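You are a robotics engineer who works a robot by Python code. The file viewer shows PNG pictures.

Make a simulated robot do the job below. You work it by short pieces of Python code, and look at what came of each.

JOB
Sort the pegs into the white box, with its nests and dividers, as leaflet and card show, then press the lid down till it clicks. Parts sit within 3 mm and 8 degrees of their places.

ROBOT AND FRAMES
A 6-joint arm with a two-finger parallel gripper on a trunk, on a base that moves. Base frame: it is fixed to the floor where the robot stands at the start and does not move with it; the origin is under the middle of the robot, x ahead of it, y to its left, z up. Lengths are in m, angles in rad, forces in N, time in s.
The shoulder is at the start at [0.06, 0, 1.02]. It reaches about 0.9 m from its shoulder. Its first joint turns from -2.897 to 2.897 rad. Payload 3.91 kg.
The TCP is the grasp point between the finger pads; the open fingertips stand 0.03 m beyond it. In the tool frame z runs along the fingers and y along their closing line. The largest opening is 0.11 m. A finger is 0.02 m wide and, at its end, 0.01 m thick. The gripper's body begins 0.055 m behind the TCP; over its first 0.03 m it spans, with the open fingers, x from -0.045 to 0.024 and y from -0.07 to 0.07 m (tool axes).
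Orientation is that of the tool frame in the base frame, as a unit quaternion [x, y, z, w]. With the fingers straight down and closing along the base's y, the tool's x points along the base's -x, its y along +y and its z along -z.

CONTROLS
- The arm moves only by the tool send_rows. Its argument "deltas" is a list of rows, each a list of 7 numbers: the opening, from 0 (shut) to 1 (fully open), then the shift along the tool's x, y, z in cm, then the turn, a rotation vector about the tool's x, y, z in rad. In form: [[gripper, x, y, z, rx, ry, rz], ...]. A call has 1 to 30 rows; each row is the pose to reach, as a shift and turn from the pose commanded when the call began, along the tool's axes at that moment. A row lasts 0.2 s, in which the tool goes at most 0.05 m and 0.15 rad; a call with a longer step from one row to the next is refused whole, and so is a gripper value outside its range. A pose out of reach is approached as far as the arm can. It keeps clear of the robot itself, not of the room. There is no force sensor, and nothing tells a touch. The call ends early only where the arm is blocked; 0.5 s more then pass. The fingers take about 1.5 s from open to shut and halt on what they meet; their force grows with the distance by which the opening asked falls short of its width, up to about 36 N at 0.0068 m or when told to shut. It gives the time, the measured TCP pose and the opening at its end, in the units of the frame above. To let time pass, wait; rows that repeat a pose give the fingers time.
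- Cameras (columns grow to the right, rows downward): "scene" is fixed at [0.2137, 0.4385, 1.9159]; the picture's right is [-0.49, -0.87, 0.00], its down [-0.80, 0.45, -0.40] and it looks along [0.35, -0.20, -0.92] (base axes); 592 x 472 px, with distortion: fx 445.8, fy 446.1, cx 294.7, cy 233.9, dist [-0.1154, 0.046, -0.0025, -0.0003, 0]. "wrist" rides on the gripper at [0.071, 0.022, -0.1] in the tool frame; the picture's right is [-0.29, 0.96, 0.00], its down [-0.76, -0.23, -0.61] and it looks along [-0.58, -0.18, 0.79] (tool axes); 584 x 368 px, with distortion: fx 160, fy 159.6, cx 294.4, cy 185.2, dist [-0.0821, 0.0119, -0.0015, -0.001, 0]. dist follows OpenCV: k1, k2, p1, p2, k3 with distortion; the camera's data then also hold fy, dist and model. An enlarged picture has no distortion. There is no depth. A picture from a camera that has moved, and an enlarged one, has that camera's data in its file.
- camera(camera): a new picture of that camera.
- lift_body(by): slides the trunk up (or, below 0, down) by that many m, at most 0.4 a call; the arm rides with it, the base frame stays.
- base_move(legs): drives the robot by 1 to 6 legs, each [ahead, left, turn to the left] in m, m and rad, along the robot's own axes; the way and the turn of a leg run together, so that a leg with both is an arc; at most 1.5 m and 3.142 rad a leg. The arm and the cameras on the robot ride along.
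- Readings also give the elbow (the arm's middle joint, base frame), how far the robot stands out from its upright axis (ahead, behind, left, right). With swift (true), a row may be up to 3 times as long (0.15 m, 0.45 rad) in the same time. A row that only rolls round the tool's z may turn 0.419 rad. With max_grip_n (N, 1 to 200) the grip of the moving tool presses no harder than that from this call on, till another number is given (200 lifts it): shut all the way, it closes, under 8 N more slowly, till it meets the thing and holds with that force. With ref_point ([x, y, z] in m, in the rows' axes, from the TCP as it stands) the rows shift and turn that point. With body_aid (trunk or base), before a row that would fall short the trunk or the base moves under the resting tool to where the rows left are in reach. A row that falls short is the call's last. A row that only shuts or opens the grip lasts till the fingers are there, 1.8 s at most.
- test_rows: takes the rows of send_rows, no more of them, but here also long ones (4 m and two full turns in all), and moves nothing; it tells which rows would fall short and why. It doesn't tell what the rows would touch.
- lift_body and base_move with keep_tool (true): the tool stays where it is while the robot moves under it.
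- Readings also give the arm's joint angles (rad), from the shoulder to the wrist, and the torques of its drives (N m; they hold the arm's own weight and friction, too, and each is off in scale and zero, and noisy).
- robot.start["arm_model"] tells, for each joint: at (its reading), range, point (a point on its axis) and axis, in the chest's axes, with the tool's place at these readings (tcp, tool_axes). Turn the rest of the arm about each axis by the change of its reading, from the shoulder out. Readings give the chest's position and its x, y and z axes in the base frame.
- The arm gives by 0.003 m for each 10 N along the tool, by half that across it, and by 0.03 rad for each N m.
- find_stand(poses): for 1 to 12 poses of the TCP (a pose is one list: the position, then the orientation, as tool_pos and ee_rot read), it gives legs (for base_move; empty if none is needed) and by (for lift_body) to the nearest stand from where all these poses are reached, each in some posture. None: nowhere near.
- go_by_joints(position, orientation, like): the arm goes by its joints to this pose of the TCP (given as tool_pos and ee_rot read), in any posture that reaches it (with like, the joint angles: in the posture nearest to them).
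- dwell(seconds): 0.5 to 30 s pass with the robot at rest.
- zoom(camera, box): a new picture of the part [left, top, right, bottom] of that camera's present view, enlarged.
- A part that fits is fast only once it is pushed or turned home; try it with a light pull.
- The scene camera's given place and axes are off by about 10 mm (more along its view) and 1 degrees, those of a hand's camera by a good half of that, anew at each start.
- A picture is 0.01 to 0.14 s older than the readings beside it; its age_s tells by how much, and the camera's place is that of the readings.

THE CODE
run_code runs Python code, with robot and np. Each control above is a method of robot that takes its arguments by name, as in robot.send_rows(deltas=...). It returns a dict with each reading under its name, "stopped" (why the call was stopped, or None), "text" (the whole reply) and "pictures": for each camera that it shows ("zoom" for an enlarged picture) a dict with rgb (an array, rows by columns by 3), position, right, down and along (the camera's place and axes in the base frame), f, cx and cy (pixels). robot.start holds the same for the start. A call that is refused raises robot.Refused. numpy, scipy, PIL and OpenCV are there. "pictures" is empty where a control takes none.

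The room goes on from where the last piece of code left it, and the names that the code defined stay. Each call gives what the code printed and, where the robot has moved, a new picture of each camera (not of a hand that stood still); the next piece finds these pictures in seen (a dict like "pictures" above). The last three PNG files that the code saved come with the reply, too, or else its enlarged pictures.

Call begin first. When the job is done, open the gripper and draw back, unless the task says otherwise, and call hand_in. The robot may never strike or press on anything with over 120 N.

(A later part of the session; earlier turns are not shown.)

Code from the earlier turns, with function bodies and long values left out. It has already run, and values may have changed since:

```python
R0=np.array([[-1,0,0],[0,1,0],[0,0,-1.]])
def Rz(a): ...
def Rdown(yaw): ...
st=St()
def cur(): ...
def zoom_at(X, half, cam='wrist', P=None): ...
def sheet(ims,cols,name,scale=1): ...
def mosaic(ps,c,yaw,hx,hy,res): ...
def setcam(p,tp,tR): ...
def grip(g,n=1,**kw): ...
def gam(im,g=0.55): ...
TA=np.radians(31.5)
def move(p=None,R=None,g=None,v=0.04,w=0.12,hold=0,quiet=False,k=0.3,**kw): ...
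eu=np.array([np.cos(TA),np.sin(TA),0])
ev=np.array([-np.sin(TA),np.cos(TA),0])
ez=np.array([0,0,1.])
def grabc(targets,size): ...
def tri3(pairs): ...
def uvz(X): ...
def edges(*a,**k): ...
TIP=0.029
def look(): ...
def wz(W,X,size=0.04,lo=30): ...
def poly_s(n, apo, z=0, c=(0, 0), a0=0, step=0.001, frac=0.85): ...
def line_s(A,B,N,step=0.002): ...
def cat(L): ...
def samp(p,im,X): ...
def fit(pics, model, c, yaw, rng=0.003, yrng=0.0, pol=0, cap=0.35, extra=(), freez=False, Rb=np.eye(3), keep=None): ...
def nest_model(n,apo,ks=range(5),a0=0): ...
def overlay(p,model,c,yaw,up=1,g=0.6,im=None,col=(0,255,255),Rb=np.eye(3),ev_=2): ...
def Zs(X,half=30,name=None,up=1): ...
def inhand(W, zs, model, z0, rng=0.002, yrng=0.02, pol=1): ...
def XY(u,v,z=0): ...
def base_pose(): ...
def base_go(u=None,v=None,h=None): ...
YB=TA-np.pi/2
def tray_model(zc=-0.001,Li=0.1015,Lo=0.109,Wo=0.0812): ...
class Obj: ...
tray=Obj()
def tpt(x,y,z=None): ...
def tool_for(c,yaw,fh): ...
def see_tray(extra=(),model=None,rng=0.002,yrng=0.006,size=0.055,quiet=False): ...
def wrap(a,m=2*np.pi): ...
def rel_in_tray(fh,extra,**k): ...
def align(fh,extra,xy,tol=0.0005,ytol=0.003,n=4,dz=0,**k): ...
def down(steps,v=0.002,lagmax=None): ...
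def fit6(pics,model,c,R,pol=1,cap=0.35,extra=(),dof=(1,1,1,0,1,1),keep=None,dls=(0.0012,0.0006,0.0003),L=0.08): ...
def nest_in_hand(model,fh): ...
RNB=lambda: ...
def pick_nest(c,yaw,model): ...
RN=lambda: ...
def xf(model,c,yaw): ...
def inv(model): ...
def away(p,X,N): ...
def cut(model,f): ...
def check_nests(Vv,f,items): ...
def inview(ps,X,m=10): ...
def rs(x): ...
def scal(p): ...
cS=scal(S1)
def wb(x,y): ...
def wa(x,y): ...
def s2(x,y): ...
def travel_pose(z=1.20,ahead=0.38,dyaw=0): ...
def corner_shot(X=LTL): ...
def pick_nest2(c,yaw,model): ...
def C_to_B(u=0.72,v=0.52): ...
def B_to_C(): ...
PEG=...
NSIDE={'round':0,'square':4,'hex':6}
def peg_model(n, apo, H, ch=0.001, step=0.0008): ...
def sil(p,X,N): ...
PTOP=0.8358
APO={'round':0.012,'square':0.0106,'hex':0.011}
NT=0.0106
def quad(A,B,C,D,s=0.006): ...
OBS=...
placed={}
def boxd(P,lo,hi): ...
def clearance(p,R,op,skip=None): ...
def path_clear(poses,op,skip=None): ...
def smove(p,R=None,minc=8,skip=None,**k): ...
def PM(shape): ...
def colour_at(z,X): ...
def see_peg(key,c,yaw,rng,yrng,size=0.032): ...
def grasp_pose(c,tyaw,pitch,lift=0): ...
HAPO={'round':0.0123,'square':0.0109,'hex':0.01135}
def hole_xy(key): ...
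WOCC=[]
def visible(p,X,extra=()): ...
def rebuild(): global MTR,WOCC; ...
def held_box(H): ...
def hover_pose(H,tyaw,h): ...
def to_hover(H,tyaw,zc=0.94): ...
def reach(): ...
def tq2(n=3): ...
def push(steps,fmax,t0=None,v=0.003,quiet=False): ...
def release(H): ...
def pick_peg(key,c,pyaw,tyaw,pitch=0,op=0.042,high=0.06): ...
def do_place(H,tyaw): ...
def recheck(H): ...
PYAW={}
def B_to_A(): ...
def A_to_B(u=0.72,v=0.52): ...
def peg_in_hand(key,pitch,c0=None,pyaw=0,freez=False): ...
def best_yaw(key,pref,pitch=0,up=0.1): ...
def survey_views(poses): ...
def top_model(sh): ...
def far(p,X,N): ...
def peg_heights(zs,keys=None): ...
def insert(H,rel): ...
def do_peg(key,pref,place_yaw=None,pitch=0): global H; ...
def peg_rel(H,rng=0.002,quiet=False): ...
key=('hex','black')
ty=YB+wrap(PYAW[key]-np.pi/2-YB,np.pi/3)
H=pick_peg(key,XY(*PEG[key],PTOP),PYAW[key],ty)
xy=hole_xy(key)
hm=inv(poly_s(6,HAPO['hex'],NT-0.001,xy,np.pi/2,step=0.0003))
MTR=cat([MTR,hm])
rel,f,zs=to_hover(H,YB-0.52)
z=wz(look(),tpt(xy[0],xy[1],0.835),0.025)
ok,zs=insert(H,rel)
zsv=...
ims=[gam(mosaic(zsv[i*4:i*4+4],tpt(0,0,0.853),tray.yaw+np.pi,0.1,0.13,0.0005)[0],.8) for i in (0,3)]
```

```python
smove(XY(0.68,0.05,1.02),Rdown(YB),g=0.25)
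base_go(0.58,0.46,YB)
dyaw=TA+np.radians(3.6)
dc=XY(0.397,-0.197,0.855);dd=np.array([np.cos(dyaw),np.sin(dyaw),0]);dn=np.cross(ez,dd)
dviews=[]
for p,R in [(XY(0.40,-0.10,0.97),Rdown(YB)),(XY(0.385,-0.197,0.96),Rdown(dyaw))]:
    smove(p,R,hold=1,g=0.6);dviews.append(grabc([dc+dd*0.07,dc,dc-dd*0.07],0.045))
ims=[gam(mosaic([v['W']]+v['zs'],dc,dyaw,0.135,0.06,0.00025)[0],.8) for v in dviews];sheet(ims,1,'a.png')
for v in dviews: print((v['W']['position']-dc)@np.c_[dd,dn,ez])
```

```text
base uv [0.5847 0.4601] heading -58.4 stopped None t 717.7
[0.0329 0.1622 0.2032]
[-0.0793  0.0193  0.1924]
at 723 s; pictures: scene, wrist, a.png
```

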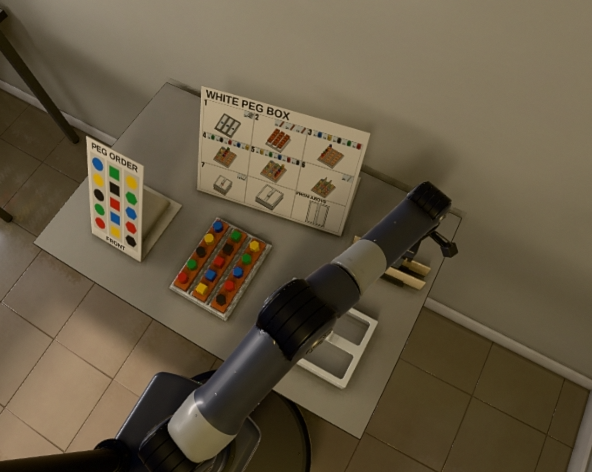

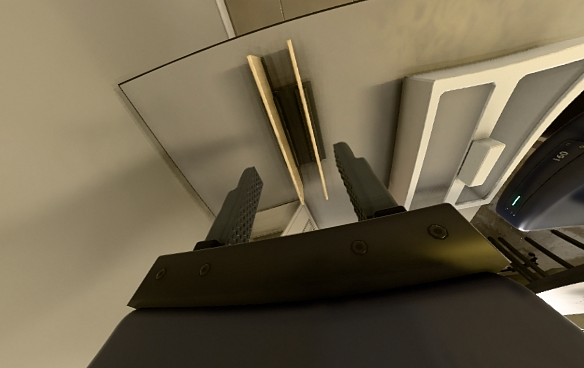

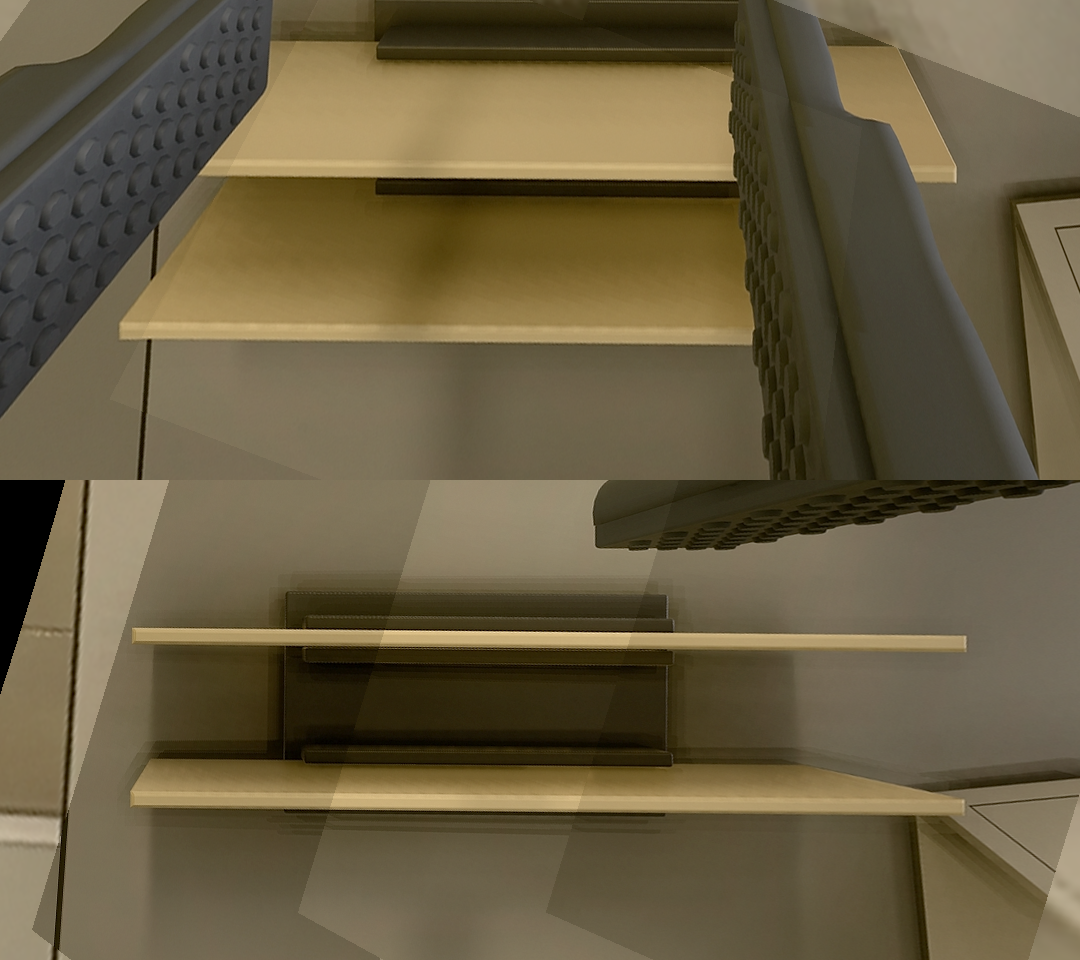

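```python
_,to3=mosaic([dviews[0]['W']],dc,dyaw,0.135,0.06,0.00025)
o0,o1=[v['W']['position'] for v in dviews];B=np.c_[dd,dn,ez]
A,e=tri3([(o0,to3(956,175)),(o1,to3(966,163))]);print((A-dc)@B*1000,e,A[2])
A2,e=tri3([(o0,to3(120,331)),(o1,to3(131,318))]);print((A2-dc)@B*1000,e,A2[2])
zt=(A[2]+A2[2])/2
def at_z(o,X,z): return o+(X-o)*(z-o[2])/(X[2]-o[2])
E=[at_z(o1,to3(*q),zt) for q in [(132,155),(966,163),(131,318),(965,326)]]
print([((x-dc)@B*1000).round(1) for x in E],np.linalg.norm(E[1]-E[0]),np.linalg.norm(E[3]-E[2]))
# bottom corners: where the ray meets the vertical through the top end
for o,q,T in ((o0,(895,46),E[1]),(o1,(801,285),E[3])):
    X=to3(*q);t=((T-o)[:2]@(X-o)[:2])/((X-o)[:2]@(X-o)[:2]);print('bottom z',(o+(X-o)*t)[2])
D1=(E[0]+E[1])/2;D2=(E[2]+E[3])/2;dyaw=np.arctan2(*(E[1]-E[0])[1::-1]);print(uvz(D1),uvz(D2),np.degrees(dyaw-TA))
dd=np.array([np.cos(dyaw),np.sin(dyaw),0]);dn=np.cross(ez,dd)
for z in dviews[1]['zs']: print(edges(z,D1-dd*0.08,dn,-0.008,0.008,dd*0.005,3),edges(z,D1+dd*0.08,dn,-0.008,0.008,dd*0.005,3))
```

```text
[102.6589  19.1175   4.1322] 2.2500955072618483e-05 0.8591322249526598
[-101.6209  -18.6248    4.7171] 7.213833092200928e-05 0.8597170998036529
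[array([-101.4,   21.1,    4.4]), array([102.3,  19.1,   4.4]), array([-101.6,  -18.7,    4.4]), array([102.1, -20.7,   4.4])] 0.2037142177055538 0.2037142177055538
bottom z 0.8034354215377748
bottom z 0.8057363221019878
[ 0.3962 -0.1769  0.8594] [ 0.3985 -0.2167  0.8594] 3.0504170523110625
[] [(-2.1, 5), (-1.3, 10), (1.0, 4), (1.9, -26)]
[] []
[(-2.1, 15), (-1.3, 16), (0.8, 6), (1.9, -39)] []
at 723 s; pictures: none, as the robot has not moved
```

```python
DL=0.1015;DH=0.054;DTOP=0.8594;DG=0.010
def div_model(L=DL):
    Ls=[line_s([-0.098,s*0.002,-0.0007],[0.098,s*0.002,-0.0007],[0,s,0],0.003) for s in (-1,1)]
    Ls+=[line_s([s*L,-0.0012,-0.0007],[s*L,0.0012,-0.0007],[s,0,0],0.0001) for s in (-1,1)]
    return cat(Ls)
def away2(p,X,N):
    d=X-p['position'];return (d*N).sum(1)/np.linalg.norm(d,axis=1)>-0.03
def see_div(c,yaw,rng=0.002):
    d=np.array([np.cos(yaw),np.sin(yaw),0]);V=grabc([c-d*0.085,c+d*0.085,c],0.03)
    f=fit(V['zs'],div_model(),c,yaw,rng=rng,yrng=0.008,pol=-1,keep=away2)
    ends=[[x for x in edges(z,f[0]-ez*0.0007,d*s,0.096,0.107,np.cross(ez,d)*0.001,4) if x[1]<0] for z,s in zip(V['zs'],(-1,1))]
    print('  divider',uvz(f[0]),np.degrees(f[1]-TA).round(2),round(f[2],2),f[3],'ends',ends)
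    return f,V
def pick_div(c,yaw):
    smove([c[0],c[1],0.955],Rdown(yaw),g=0.3,hold=1,v=0.025)
    f,V=see_div(c,yaw,0.003);assert f[2]>0.6
    move([f[0][0],f[0][1],DTOP+TIP+0.006],Rdown(f[1]),g=0.15,v=0.015,hold=1)
    f2,V=see_div(f[0],f[1]);assert f2[2]>0.5
    d=np.array([np.cos(f[1]),np.sin(f[1]),0]);c=f2[0]+d*((f[0]-f2[0])@d)
    move([c[0],c[1],DTOP+TIP-DG],Rdown(f[1]),v=0.008,hold=1,k=0)
    W=look();e=c-W['tp'];e[2]=0
    if np.linalg.norm(e)>0.001: move(st.cp+e*0.7,k=0,hold=1,quiet=True)
    r=grip(0.0,2,max_grip_n=200);W=look();print('opening',r['opening'])
    ch=(W['tR']@R0.T).T@(c-W['tp']);print('expected in hand',ch*1000)
    t0=tq2();move(st.cp+ez*0.005,v=0.003,k=0,hold=1);print('pull',(st.r['joint torques'][1]-t0)/reach())
    move(st.cp+ez*0.03,v=0.008,k=0,hold=1)
    return ch
def div_in_hand(ch):
    W=look();T=setcam(W,np.zeros(3),R0);c=np.array(ch)
    zs=[]
    for X in (c+[-0.09,0,-0.03],c+[-0.03,0,-0.02]):
        z=wz(W,W['tp']+W['tR']@R0.T@X,0.035);zs.append(setcam(z,np.zeros(3),R0))
    return zs
def div_wire(c,R=np.eye(3)):
    return [c+np.array([[-DL,y,0],[DL,y,0],[DL,y,-DH],[-DL,y,-DH]])@R.T for y in (-.002,.002)]
def dense(polys,n=40):
    out=[]
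    for P in polys: out.append(np.vstack([np.linspace(a,b,n) for a,b in zip(P,np.roll(P,-1,0))]))
    return np.vstack(out),None
OBS['dividers']=quad(D2-dd*.102,D2+dd*.102,D2+dd*.102+dn*.002,D2-dd*.102+dn*.002,.004)
ch=pick_div(np.r_[D1[:2],DTOP],dyaw)
zs=div_in_hand(ch)
sheet([overlay(z,dense(div_wire(np.r_[ch[0],0,ch[2]])),np.zeros(3),0,ev_=1,g=.8) for z in zs],2,'a.png',1.2)
```

```text
divider [ 0.3972 -0.1761  0.8594] 3.18 0.61 110 ends [[(101.6, -8), (102.5, -14)], [(102.4, -25)]]
pos [0.4298 0.0567 0.8936] err mm [-0.9 -0.7 -0.8] mrad [ 6. -5.  0.] open 0.0165
  divider [ 0.3966 -0.1759  0.8594] 2.78 0.76 62 ends [[(101.6, -8), (102.5, -16)], [(102.7, -10)]]
pos [0.4317 0.0577 0.8761] err mm [ 1.2  0.1 -2.3] mrad [-4.  1. -0.] open 0.0165
opening 0.0027
expected in hand [  0.4253   0.2381 -18.4715]
pos [0.4314 0.0556 0.8828] err mm [ 0.9 -2.  -0.6] mrad [-3.  1. -0.] open 0.0027
pull -0.6032980853527938
pos [0.431  0.0573 0.9129] err mm [ 0.5 -0.3 -0.5] mrad [-3.  1. -0.] open 0.0027
at 731 s; pictures: scene, wrist, a.png
```

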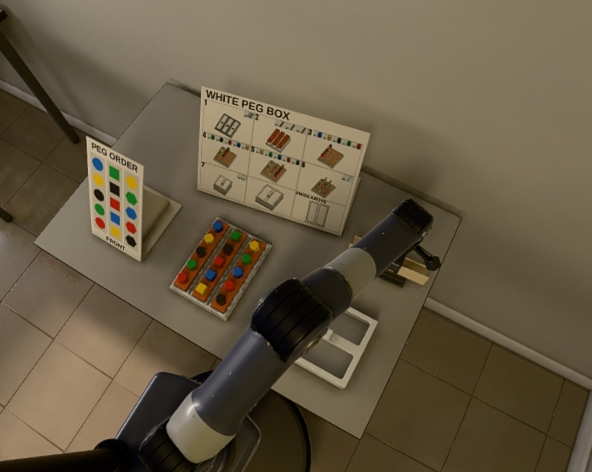

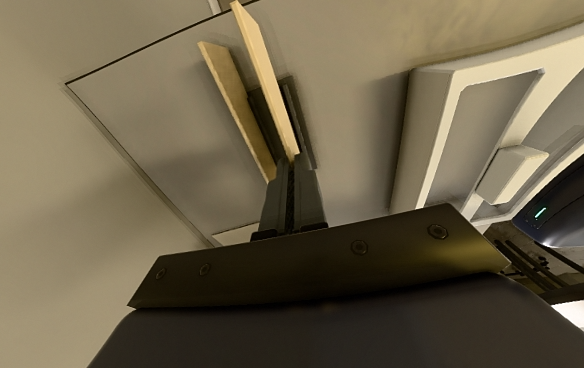

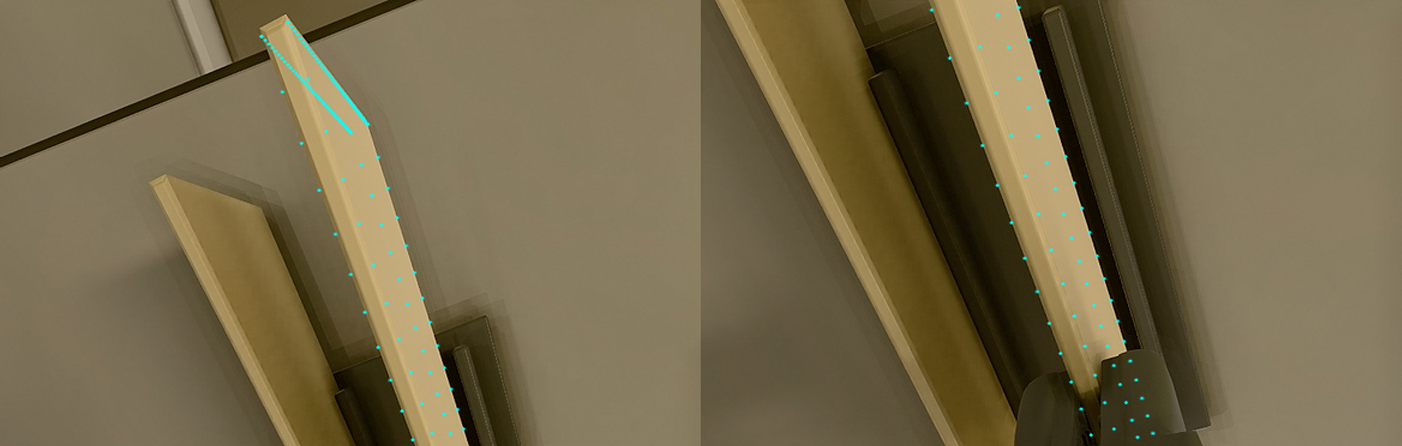

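```python
DL=0.1018
def div_hand_model():
    return cat([line_s([-0.098,-0.002,-0.0006],[-0.02,-0.002,-0.0006],[0,-1,0],0.002),line_s([-0.098,0.002,-DH+0.0006],[-0.03,0.002,-DH+0.0006],[0,1,0],0.002),
                line_s([-DL,-0.0012,-0.0006],[-DL,0.0012,-0.0006],[-1,0,0],0.0002),line_s([-DL,0.0017,-0.004],[-DL,0.0017,-DH+0.003],[-1,0,0],0.002)])
def fit_div_hand(ch):
    zs=div_in_hand(ch)
    f=fit(zs,div_hand_model(),[ch[0],0,ch[2]],0,rng=0.001,yrng=0.006,pol=-1)
    print('  in hand',(f[0]*1000).round(1),np.degrees(f[1]).round(2),round(f[2],2),f[3]);return f,zs
move(st.cp+ez*0.075,v=0.02,k=0,quiet=True)
fh,zs=fit_div_hand(ch)
DIVBOX=[((-0.103,-0.003,0.017),(0.103,0.003,0.074)),'W']
def slot_model():
    L=[]
    for s in (-1,1):
        for x,n in ((0.0255,1),(0.0305,-1)): L.append(line_s([s*x,-0.097,-0.001],[s*x,0.097,-0.001],[s*n,0,0],0.002))
    return cat(L)
def tops_model():
    L=[]
    for k in placed:
        P,N=poly_s(NSIDE[k[0]],APO[k[0]],NT+0.020-0.0013,hole_xy(k),np.pi/2,step=0.002,frac=0.8);L.append((P,N))
    return cat(L)
rebuild();MTR=cat([MTR,slot_model()])
def see_tray2(extra,rng=0.0015):
    tg=[tpt(a*0.045,b*0.06) for a in(-1,1) for b in (-1,1)];V=grabc(tg,0.055)
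    ex=[e for e in extra if e!='W']
    g=fit(V['zs'],tops_model(),tray.c,tray.yaw,rng=rng,yrng=0.006,pol=0,cap=0.4,keep=far,extra=ex,freez=True)
    f=fit(V['zs'],MTR,g[0],g[1],rng=0.0,yrng=0.002,pol=-1,keep=away,extra=extra)
    print('  tray by pegs',uvz(g[0]),np.degrees(g[1]).round(2),round(g[2],2),g[3],'| by ribs',uvz(f[0]),np.degrees(f[1]).round(2),round(f[2],2),f[3])
    return (np.r_[(g[0][:2]+f[0][:2])/2,g[0][2]],(g[1]+f[1])/2,min(f[2],g[2])+0.1,f[3]),V
def see_tray(extra=(),**k): return see_tray2(extra)
p,R=tool_for(tpt(0.028,-0.0004,0.97),tray.yaw-np.pi/2,fh)
smove(XY(0.47,-0.06,0.995),Rdown(dyaw-0.5),v=0.03)
smove(p,R,v=0.03)
p,R=tool_for(tpt(0.028,-0.0004,0.853+DH+0.008),tray.yaw-np.pi/2,fh);move(p,R,v=0.02,hold=1)
fh,zs=fit_div_hand(fh[0])
rel,dy,tl,f,V=rel_in_tray(fh,DIVBOX)
sheet([overlay(zs[0],div_hand_model(),fh[0],fh[1],ev_=1,g=.8)]+[overlay(z,MTR,f[0],f[1],ev_=1,g=.8) for z in V['zs'][1:]],2,'a.png')
```

```text
in hand [ -0.4  -0.2 -18.5] -0.16 0.95 131
pos [0.6754 0.4256 0.9308] err mm [-0.   0.1 -2.7] mrad [-3.  4.  0.] open 0.0027
  in hand [ -0.3   0.1 -18.5] -0.05 0.91 132
  tray by pegs [0.7696 0.0105 0.8215] 31.36 0.88 283 | by ribs [0.7699 0.011  0.8215] 31.36 0.97 432
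   held thing in tray axes mm [28.2 -0.7 91.5] yaw 0.03 tilt mrad [-3.  3. -0.]
at 738 s; pictures: scene, wrist, a.png
```

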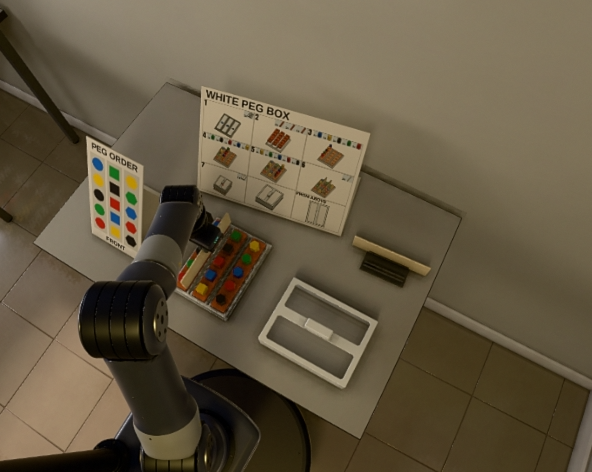

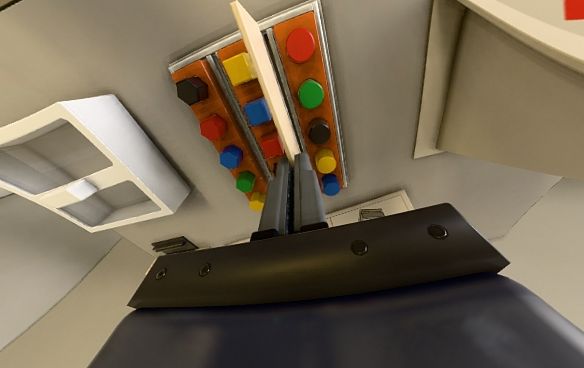

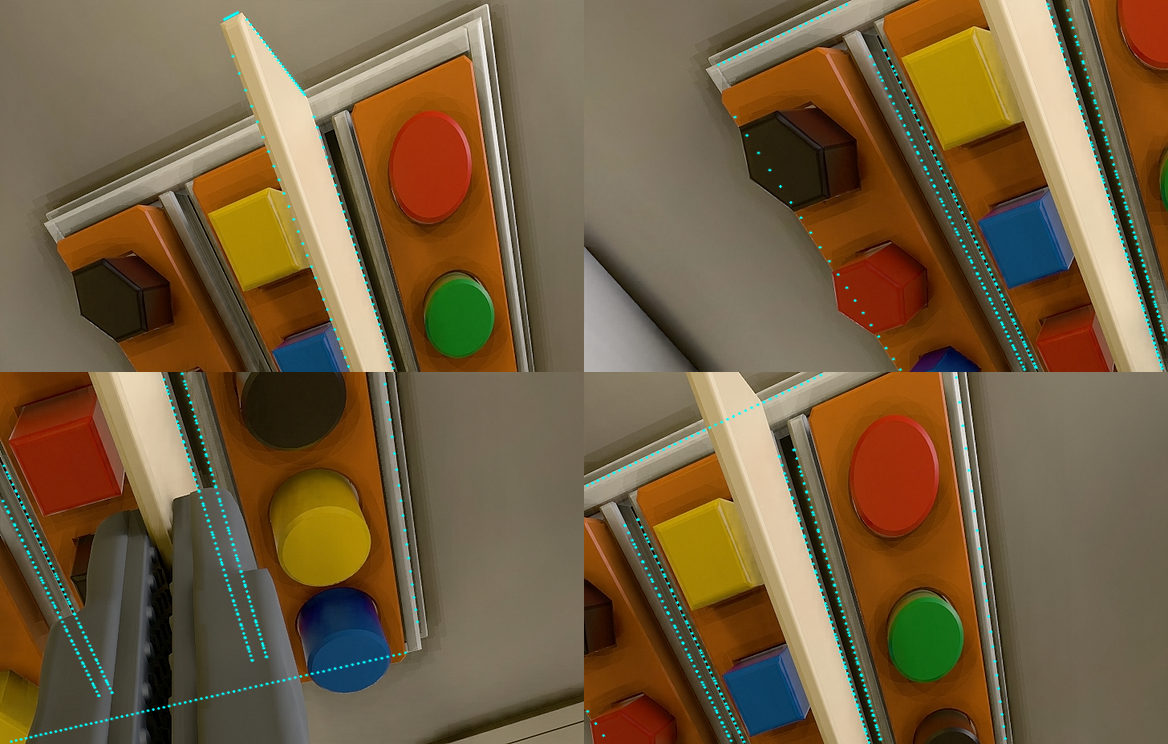

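```python
def put_div(x,fh,rel):
    move(st.cp-ez*(rel[2]-DH-0.0035),v=0.008,k=0,hold=1,quiet=True)
    rel,dy,f,V=align(fh,DIVBOX,(x,-0.0005),tol=0.0006,ytol=0.004)
    h=rel[2]-DH
    F,t0=push([h,h+0.002,h+0.004,h+0.007,h+0.010,h+0.012,h+0.014,h+0.0155,h+0.017],7)
    fh2,zs=fit_div_hand(fh[0])
    rel,dy,tl,f,V=rel_in_tray(fh,DIVBOX)
    b=Zs(tpt(x,0.10,0.84),20);c_=Zs(tpt(x,-0.10,0.84),20)
    sheet([overlay(zs[0],div_hand_model(),fh[0],fh[1],ev_=1,g=.8),b['rgb'],c_['rgb']],3,'a.png',0.8)
    return rel,t0
rel,t0=put_div(0.028,fh,rel)
```

```text
tray by pegs [0.7703 0.0106 0.8224] 31.23 0.85 262 | by ribs [0.7705 0.0109 0.8224] 31.37 0.85 131
   held thing in tray axes mm [28.  -0.5 57.4] yaw 0.04 tilt mrad [-2.  1. -0.]
  cmd:went/force 3:2.9/1N 5:6.1/-0N 7:6.9/1N 10:11.3/0N 13:13.1/-0N 15:16.1/-0N 17:16.7/1N 19:16.7/7N 20:16.7/13N
  in hand [ -0.4  -0.6 -18.5] -0.45 0.92 131
  tray by pegs [0.7699 0.0099 0.8227] 31.33 0.85 241 | by ribs [0.7696 0.0102 0.8227] 31.57 0.6 265
   held thing in tray axes mm [27.9 -0.2 40.8] yaw -0.07 tilt mrad [2. 2. 0.]
at 746 s; pictures: scene, wrist, a.png
```

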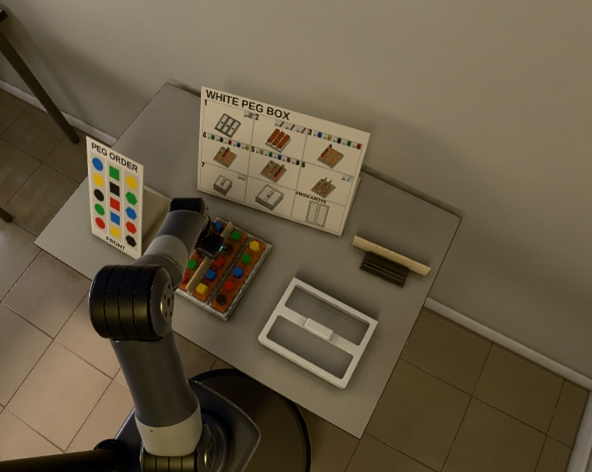

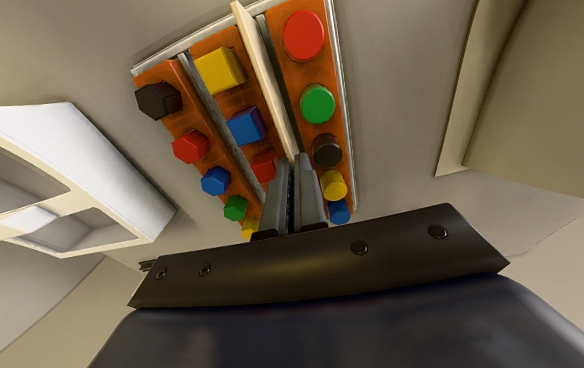

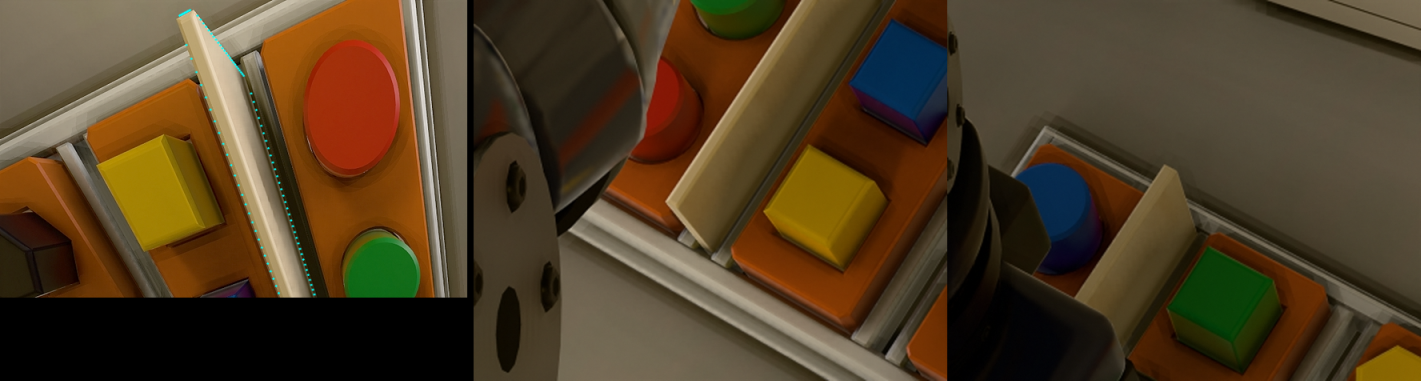

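```python
def release_div():
    move(st.cp+ez*0.003,k=0,v=0.002,quiet=True)
    r=grip(0.007/0.11,2);print('opening',r['opening'])
    move(st.cp+ez*0.025,v=0.006,k=0,quiet=True)
    move(st.cp+ez*0.06,v=0.02,g=0.3,quiet=True)
release_div()
OBS['dividers']=np.array([[0,0,0.]])
smove(XY(0.47,-0.10,0.97),Rdown(dyaw-0.4),v=0.035)
ch=pick_div(np.r_[D2[:2],DTOP],dyaw)
move(st.cp+ez*0.075,v=0.02,k=0,quiet=True)
fh,zs=fit_div_hand(ch)
smove(XY(0.45,-0.08,0.995),Rdown(dyaw-0.5),v=0.03)
p,R=tool_for(tpt(-0.028,-0.0004,0.97),tray.yaw-np.pi/2,fh);smove(p,R,v=0.03)
p,R=tool_for(tpt(-0.028,-0.0004,0.853+DH+0.008),tray.yaw-np.pi/2,fh);move(p,R,v=0.02,hold=1)
fh,zs=fit_div_hand(fh[0])
WOCC.append(((0.025,-0.103,-0.01),(0.031,0.103,0.042)))
rel,dy,tl,f,V=rel_in_tray(fh,DIVBOX)
sheet([overlay(zs[0],div_hand_model(),fh[0],fh[1],ev_=1,g=.8)]+[overlay(z,MTR,f[0],f[1],ev_=1,g=.8) for z in V['zs'][1:2]],2,'a.png')
```

```text
opening 0.0076
  divider [ 0.3998 -0.2157  0.8594] 3.52 0.79 110 ends [[(101.7, -6), (102.6, -16)], [(101.6, -20)]]
pos [0.455  0.026  0.8939] err mm [ 1.4  1.  -0.5] mrad [-1.  2.  2.] open 0.0166
  divider [ 0.3998 -0.2167  0.8594] 3.37 0.78 67 ends [[(101.6, -8), (102.5, -17)], [(104.1, -10)]]
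pos [0.4546 0.0239 0.8779] err mm [ 0.5 -0.3 -0.5] mrad [-1.  2.  2.] open 0.0166
opening 0.0029
expected in hand [  0.0662   0.7835 -18.2923]
pos [0.4539 0.0231 0.8837] err mm [-0.2 -1.1  0.3] mrad [ 1.  4. -2.] open 0.0029
pull -0.4859511205211755
pos [0.4538 0.0235 0.9131] err mm [-0.3 -0.7 -0.3] mrad [ 1.  3. -0.] open 0.0029
  in hand [ -1.4   0.5 -18.3] 0.17 0.72 129
pos [0.6287 0.3929 0.9347] err mm [ 1.3 -2.3  1.4] mrad [ 2. -4. -0.] open 0.0029
  in hand [ -1.3  -0.3 -18.3] -0.24 0.96 128
  tray by pegs [0.7699 0.0088 0.8227] 31.46 0.75 322 | by ribs [0.7702 0.0092 0.8227] 31.24 0.86 285
   held thing in tray axes mm [-29.4  -1.2  93.1] yaw -0.5 tilt mrad [ 3. -3. -0.]
at 768 s; pictures: scene, wrist, a.png
```

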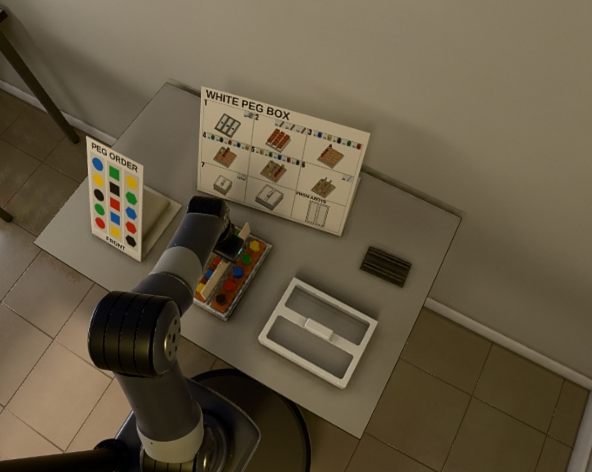

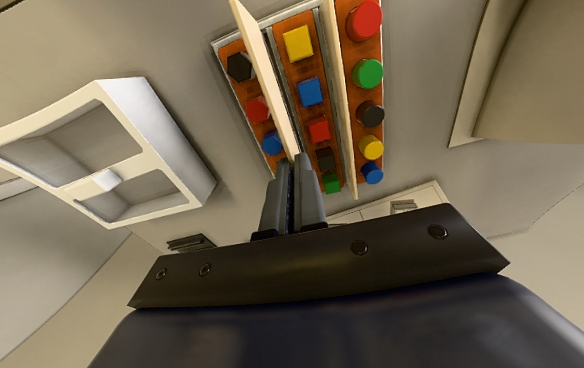

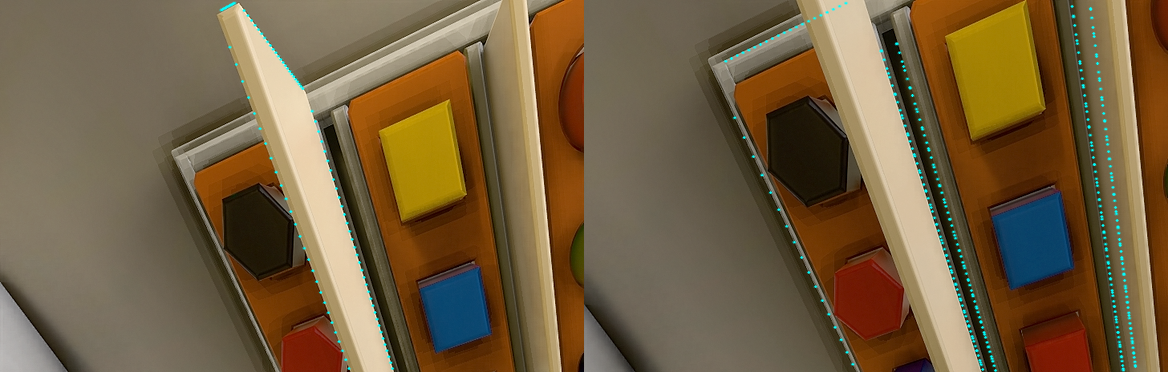

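```python
fh=(np.array([fh[0][0],0.0,fh[0][2]]),np.radians(-0.08),1)
move(st.cp+eu*0.001+ev*0.0006,Rz(0.004)@st.cR,k=0,quiet=True)
rel,t0=put_div(-0.028,fh,rel)
```

```text
tray by pegs [0.7695 0.0109 0.8237] 31.35 0.71 304 | by ribs [0.7687 0.0106 0.8237] 31.35 0.61 368
   held thing in tray axes mm [-28.5  -0.2  56. ] yaw -0.34 tilt mrad [ 3. -3. -0.]
  tray by pegs [0.7692 0.0093 0.8228] 31.42 0.77 347 | by ribs [0.7687 0.0095 0.8228] 31.38 0.62 365
   held thing in tray axes mm [-27.6  -0.6  56.9] yaw 0.11 tilt mrad [-6.  2. -0.]
  cmd:went/force 3:2.3/-1N 5:4.2/1N 7:4.2/2N 10:7.0/7N
  in hand [ -1.9  -0.4 -18.3] -0.18 0.9 124
  tray by pegs [0.7707 0.0106 0.8228] 31.39 0.71 339 | by ribs [0.7711 0.0106 0.8228] 31.43 0.75 54
   held thing in tray axes mm [-27.3  -0.   49.4] yaw -0.16 tilt mrad [-14.  -2.  -0.]
at 774 s; pictures: scene, wrist, a.png
```

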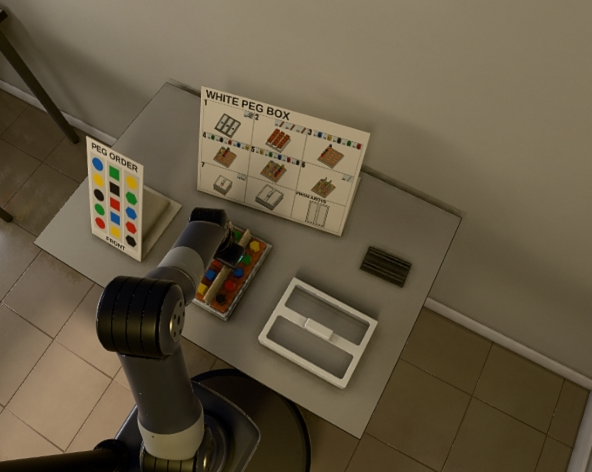

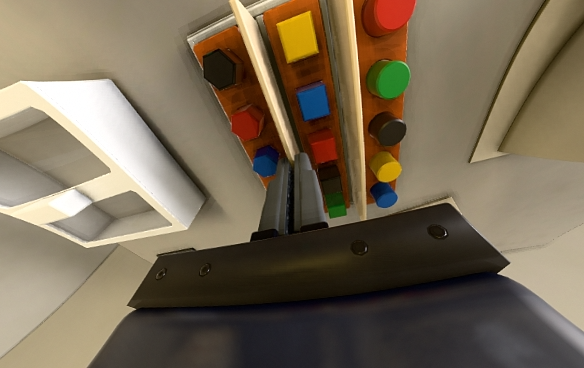

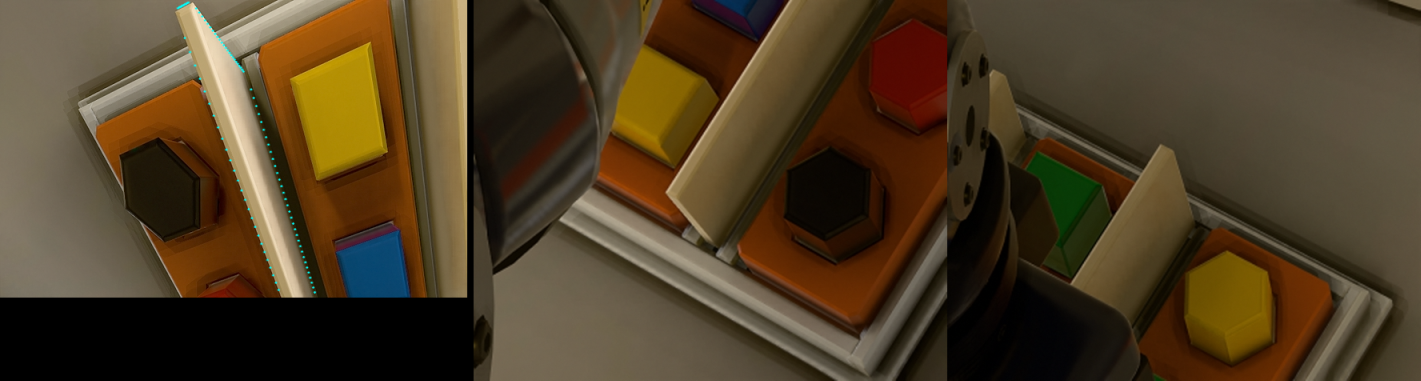

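```python
move(st.cp+ez*0.004,k=0,v=0.002,hold=1)
move(st.cp+ev*0.0012,k=0,hold=1)
rel,dy,tl,f,V=rel_in_tray(fh,DIVBOX)
h=rel[2]-0.0408
F,_=push([0.002,0.004,0.006,h-0.003,h-0.001,h+0.001,h+0.003,h+0.0045],7,t0=t0)
fh2,zs=fit_div_hand(fh[0])
rel,dy,tl,f,V=rel_in_tray(fh,DIVBOX)
x=-0.028;b=Zs(tpt(x,0.10,0.84),20);c_=Zs(tpt(x,-0.10,0.84),20)
sheet([overlay(zs[0],div_hand_model(),fh[0],fh[1],ev_=1,g=.8),b['rgb'],c_['rgb']],3,'a.png',0.8)
```

```text
pos [0.6288 0.3963 0.8927] err mm [-0.1  0.7  0.5] mrad [-2.  1. -2.] open 0.0029
pos [0.6289 0.3966 0.893 ] err mm [ 0.6 -0.   0.8] mrad [-2.  1. -2.] open 0.0029
  tray by pegs [0.7702 0.0113 0.8231] 31.44 0.7 336 | by ribs [0.7705 0.011  0.8231] 31.41 0.77 52
   held thing in tray axes mm [-27.3  -1.   51.4] yaw -0.04 tilt mrad [-3.  2. -0.]
  cmd:went/force 2:1.6/1N 4:3.6/4N 6:3.3/6N 8:6.1/6N 10:6.6/10N
  in hand [ -0.2  -1.3 -18.3] -0.7 0.72 132
  tray by pegs [0.7697 0.0097 0.8226] 31.43 0.76 318 | by ribs [0.7692 0.0102 0.8226] 31.32 0.74 279
   held thing in tray axes mm [-26.4   1.8  45.7] yaw -0.1 tilt mrad [-9.  1. -0.]
at 777 s; pictures: scene, wrist, a.png
```

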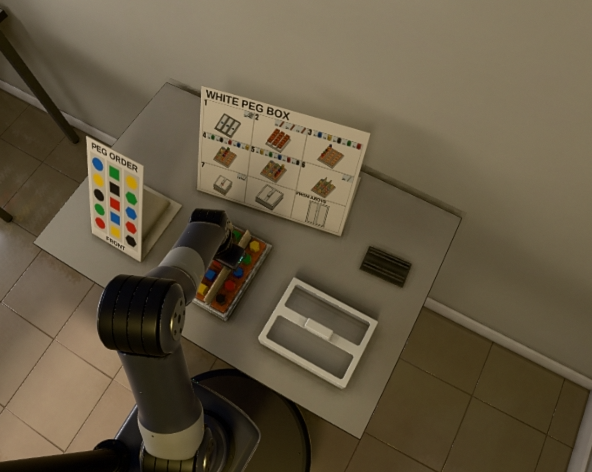

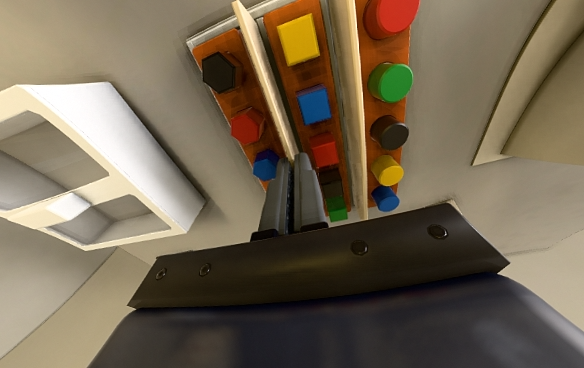

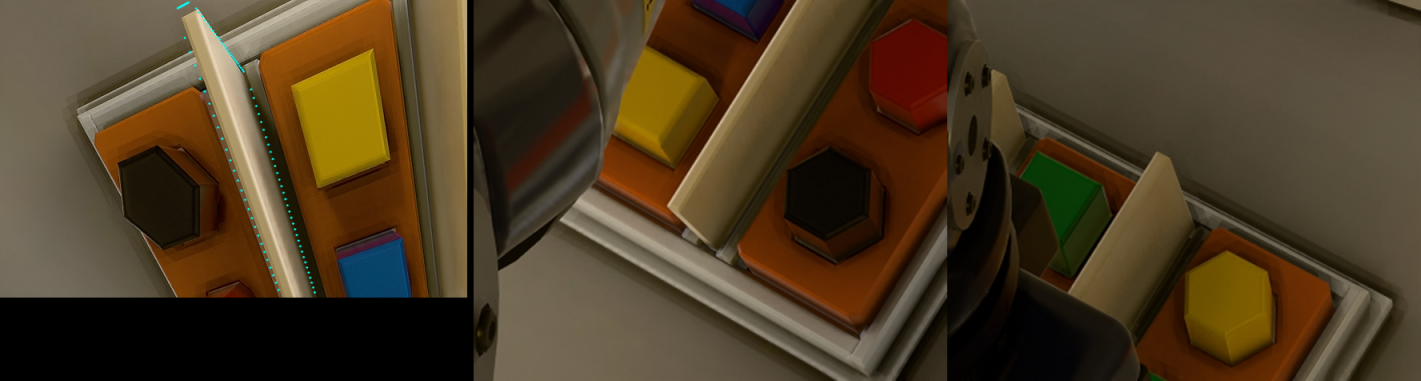

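```python
move(st.cp+ez*0.003,k=0,v=0.002,hold=1)
ims=[]
for x in (0.028,-0.028):
    z=scal(zoom_at(tpt(x,-0.10,0.835),14,'scene',cS));ims.append(gam(z['rgb'],.65))
sheet(ims,2,'a.png',1.2)
```

```text
pos [0.6282 0.398  0.8865] err mm [-0.1  1.4  0.9] mrad [-5.  0. -5.] open 0.0029
at 778 s; pictures: scene, wrist, a.png
```

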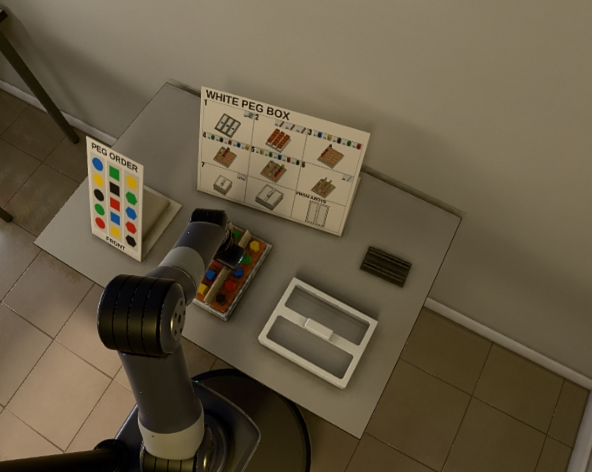

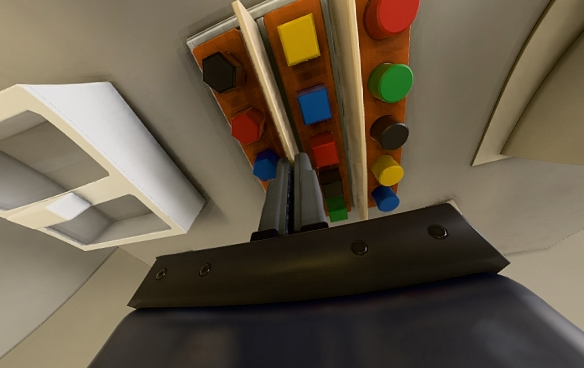

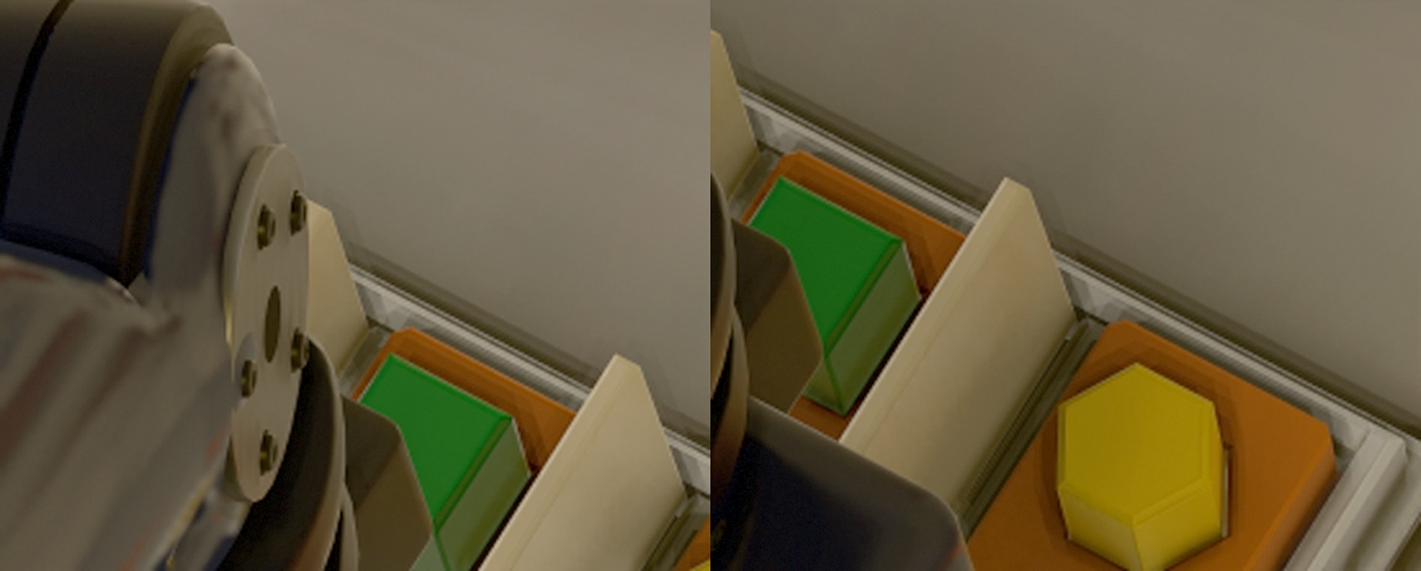

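```python
move(st.cp+ev*0.0025+ez*0.0005,k=0,v=0.001,hold=1);print(st.r['joint torques'])
F,_=push([0.002,0.004,0.006,0.008,0.010],8,t0=t0)
fh2,zs=fit_div_hand(fh[0])
rel,dy,tl,f,V=rel_in_tray(fh,DIVBOX)
print(st.cp,cur()[0])
x=-0.028;b=Zs(tpt(x,0.10,0.84),20);c_=Zs(tpt(x,-0.10,0.84),20)
sheet([overlay(zs[0],div_hand_model(),fh[0],fh[1],ev_=1,g=.8),b['rgb'],c_['rgb']],3,'a.png',0.8)
```

```text
pos [0.6279 0.3984 0.887 ] err mm [ 0.9 -0.3  0.9] mrad [-2.  1. -3.] open 0.0029
[0.31, -15.08, -1.08, -3.17, 0.16, 0.14, -0.01]
  cmd:went/force 2:0.5/5N 4:2.8/7N 6:3.1/8N
  in hand [ -0.9  -2.6 -18.3] -1.26 0.69 131
  tray by pegs [0.7695 0.0094 0.8236] 31.43 0.75 312 | by ribs [0.769  0.0097 0.8236] 31.28 0.64 332
   held thing in tray axes mm [-26.2   1.3  41.6] yaw -0.09 tilt mrad [ 4. 10.  0.]
[0.627  0.3987 0.8801] [0.6289 0.3963 0.8839]
at 781 s; pictures: scene, wrist, a.png
```

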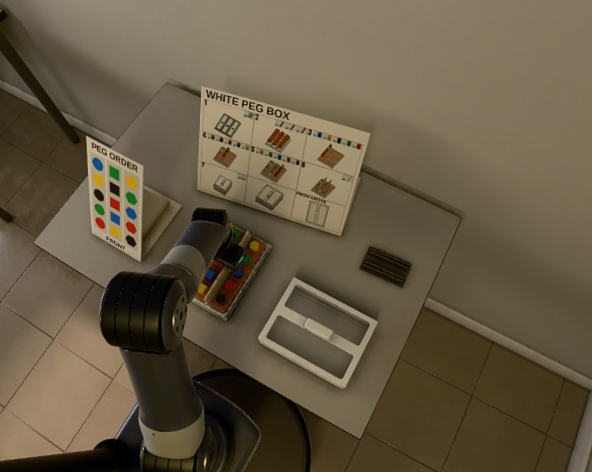

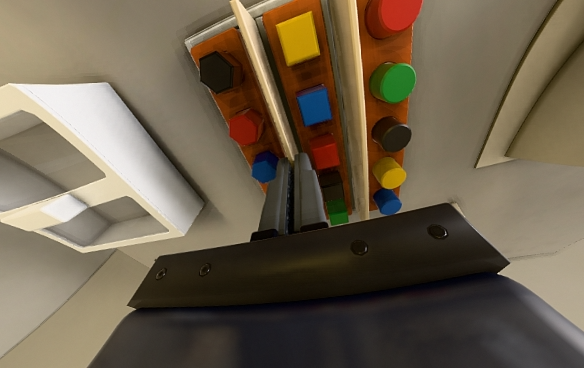

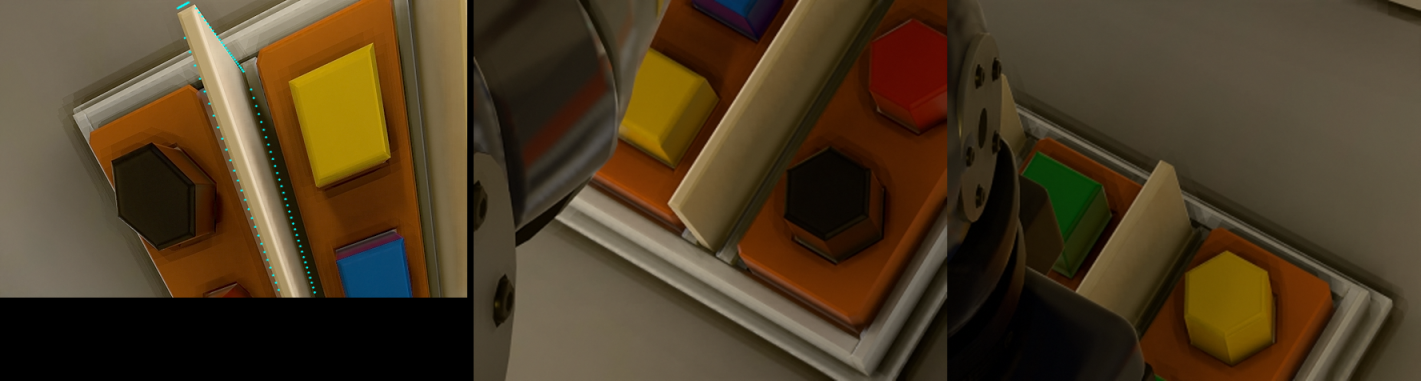

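```python
move(st.cp-ev*0.0025+ez*0.001,k=0,v=0.001,hold=1)
F,_=push([0.001,0.002,0.003,0.004],11,t0=t0)
print(st.cp,cur()[0])
move(st.cp+ez*0.001,k=0,quiet=True)
release_div()
WOCC.append(((-0.031,-0.103,-0.01),(-0.025,0.103,0.042)))
def survey2(poses):
    out=[]
    for p,R in poses:
        smove(p,R,hold=1,g=1.0,minc=5)
        f,V=see_tray2(['W']);Rc=Rz(tray.yaw-f[1])
        for z in V['zs']: out.append(setcam(z,tray.c+Rc@(z['tp']-f[0]),Rc@z['tR']))
    return out
zsv=survey2([(tpt(-0.02,0.02,0.97),Rdown(YB)),(tpt(-0.04,0.0,0.96),Rdown(YB+1.57)),(tpt(0.03,0.0,0.96),Rdown(YB-1.57))])
def div_top(zs):
    for x in (0.028,-0.028):
        out=[]
        for y in (-0.065,0.065):
            m=cat([line_s([s*0.002,-0.03,-0.0007],[s*0.002,0.03,-0.0007],[s,0,0],0.002) for s in (-1,1)]);c=tpt(x,y,tray.c[2]+0.041)
            best=max((fit(zs,m,c+ez*dz,tray.yaw,rng=0.001,pol=0,keep=away2,freez=True) for dz in (0,0.002,0.004)),key=lambda f:f[2])
            out.append((((best[0]-tray.c)@Rz(tray.yaw)*1000).round(1)[[0,2]],round(best[2],2),best[3]))
        print('divider',x,out)
div_top(zsv)
ims=[gam(mosaic(zsv[i*4:i*4+4],tpt(0,0,tray.c[2]+0.041),tray.yaw+np.pi,0.1,0.13,0.0005)[0],.8) for i in (1,2)];sheet(ims,2,'a.png',1.3)
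```

```text
pos [0.6289 0.3947 0.8816] err mm [ 0.6 -1.9  0.5] mrad [ 8. 11. -3.] open 0.0029
  cmd:went/force 1:0.0/5N 2:0.0/6N 3:0.0/7N 4:0.0/11N
[0.6283 0.3966 0.8771] [0.6287 0.3945 0.8816]
opening 0.0077
  tray by pegs [0.7695 0.0103 0.8231] 31.41 0.77 449 | by ribs [0.7691 0.0104 0.8231] 31.32 0.58 425
  tray by pegs [0.7695 0.0098 0.8226] 31.29 0.76 350 | by ribs [0.769  0.0101 0.8226] 31.31 0.48 306
  tray by pegs [0.7708 0.0105 0.8235] 31.34 0.74 356 | by ribs [0.77   0.0105 0.8235] 31.5 0.57 82
divider 0.028 [(array([28. , 41.8]), np.float64(0.99), 129), (array([28.2, 41.5]), np.float64(0.97), 144)]
divider -0.028 [(array([-27.1,  41.8]), np.float64(1.0), 154), (array([-27. ,  41.3]), np.float64(0.99), 140)]
at 798 s; pictures: scene, wrist, a.png
```

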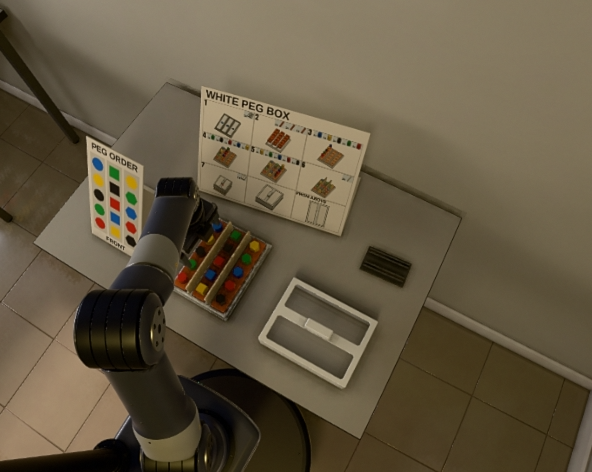

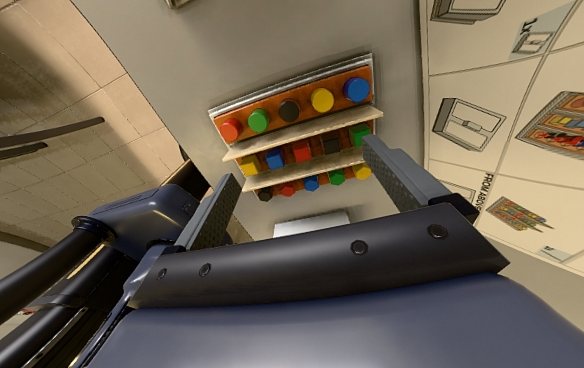

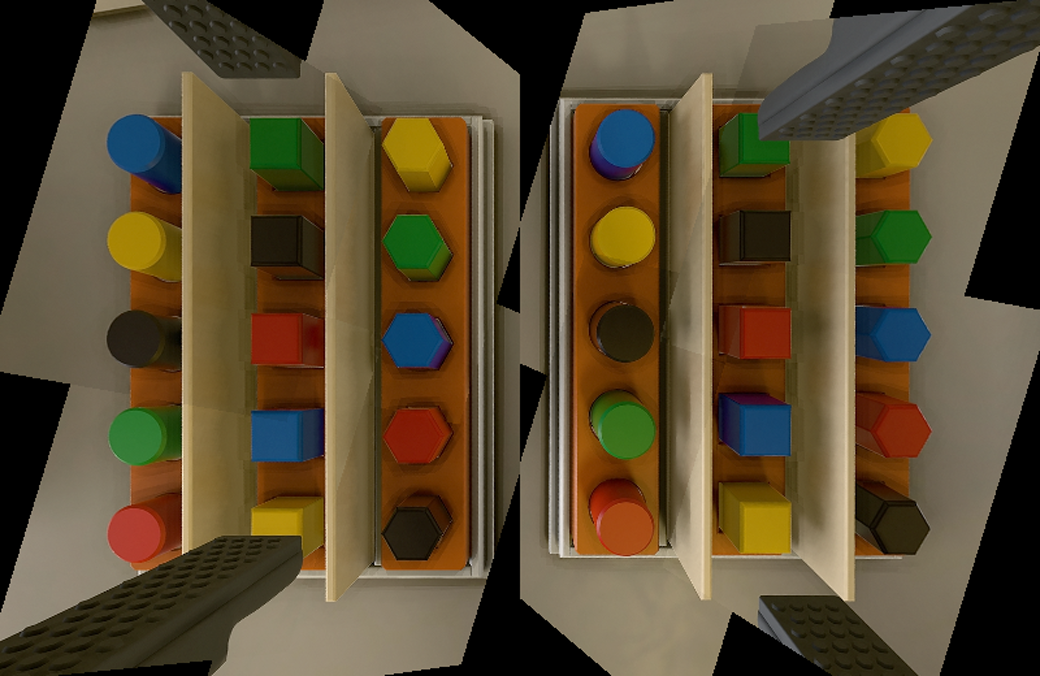

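```python
lc=XY(0.468,0.045,0.865)
lviews=[]
ltg=[lc+a*eu*0.07+b*ev*0.05 for a in (-1,1) for b in (-1,1)]+[lc]
for p,R in [(XY(0.48,0.08,1.0),Rdown(YB)),(XY(0.49,0.035,1.0),Rdown(YB-1.57)),(XY(0.42,0.04,1.0),Rdown(YB+1.57))]:
    smove(p,R,hold=1,g=1.0);lviews.append(grabc(ltg,0.06))
ims=[gam(mosaic([v['W']]+v['zs'],lc,TA,0.14,0.115,0.0004)[0],.9) for v in lviews];sheet(ims,2,'a.png')
for v in lviews: print((v['W']['position']-lc)@np.c_[eu,ev,ez])
```

```text
[0.0315 0.1017 0.2241]
[ 0.0889 -0.0291  0.2231]
[-0.1144  0.0134  0.2226]
at 811 s; pictures: scene, wrist, a.png
```

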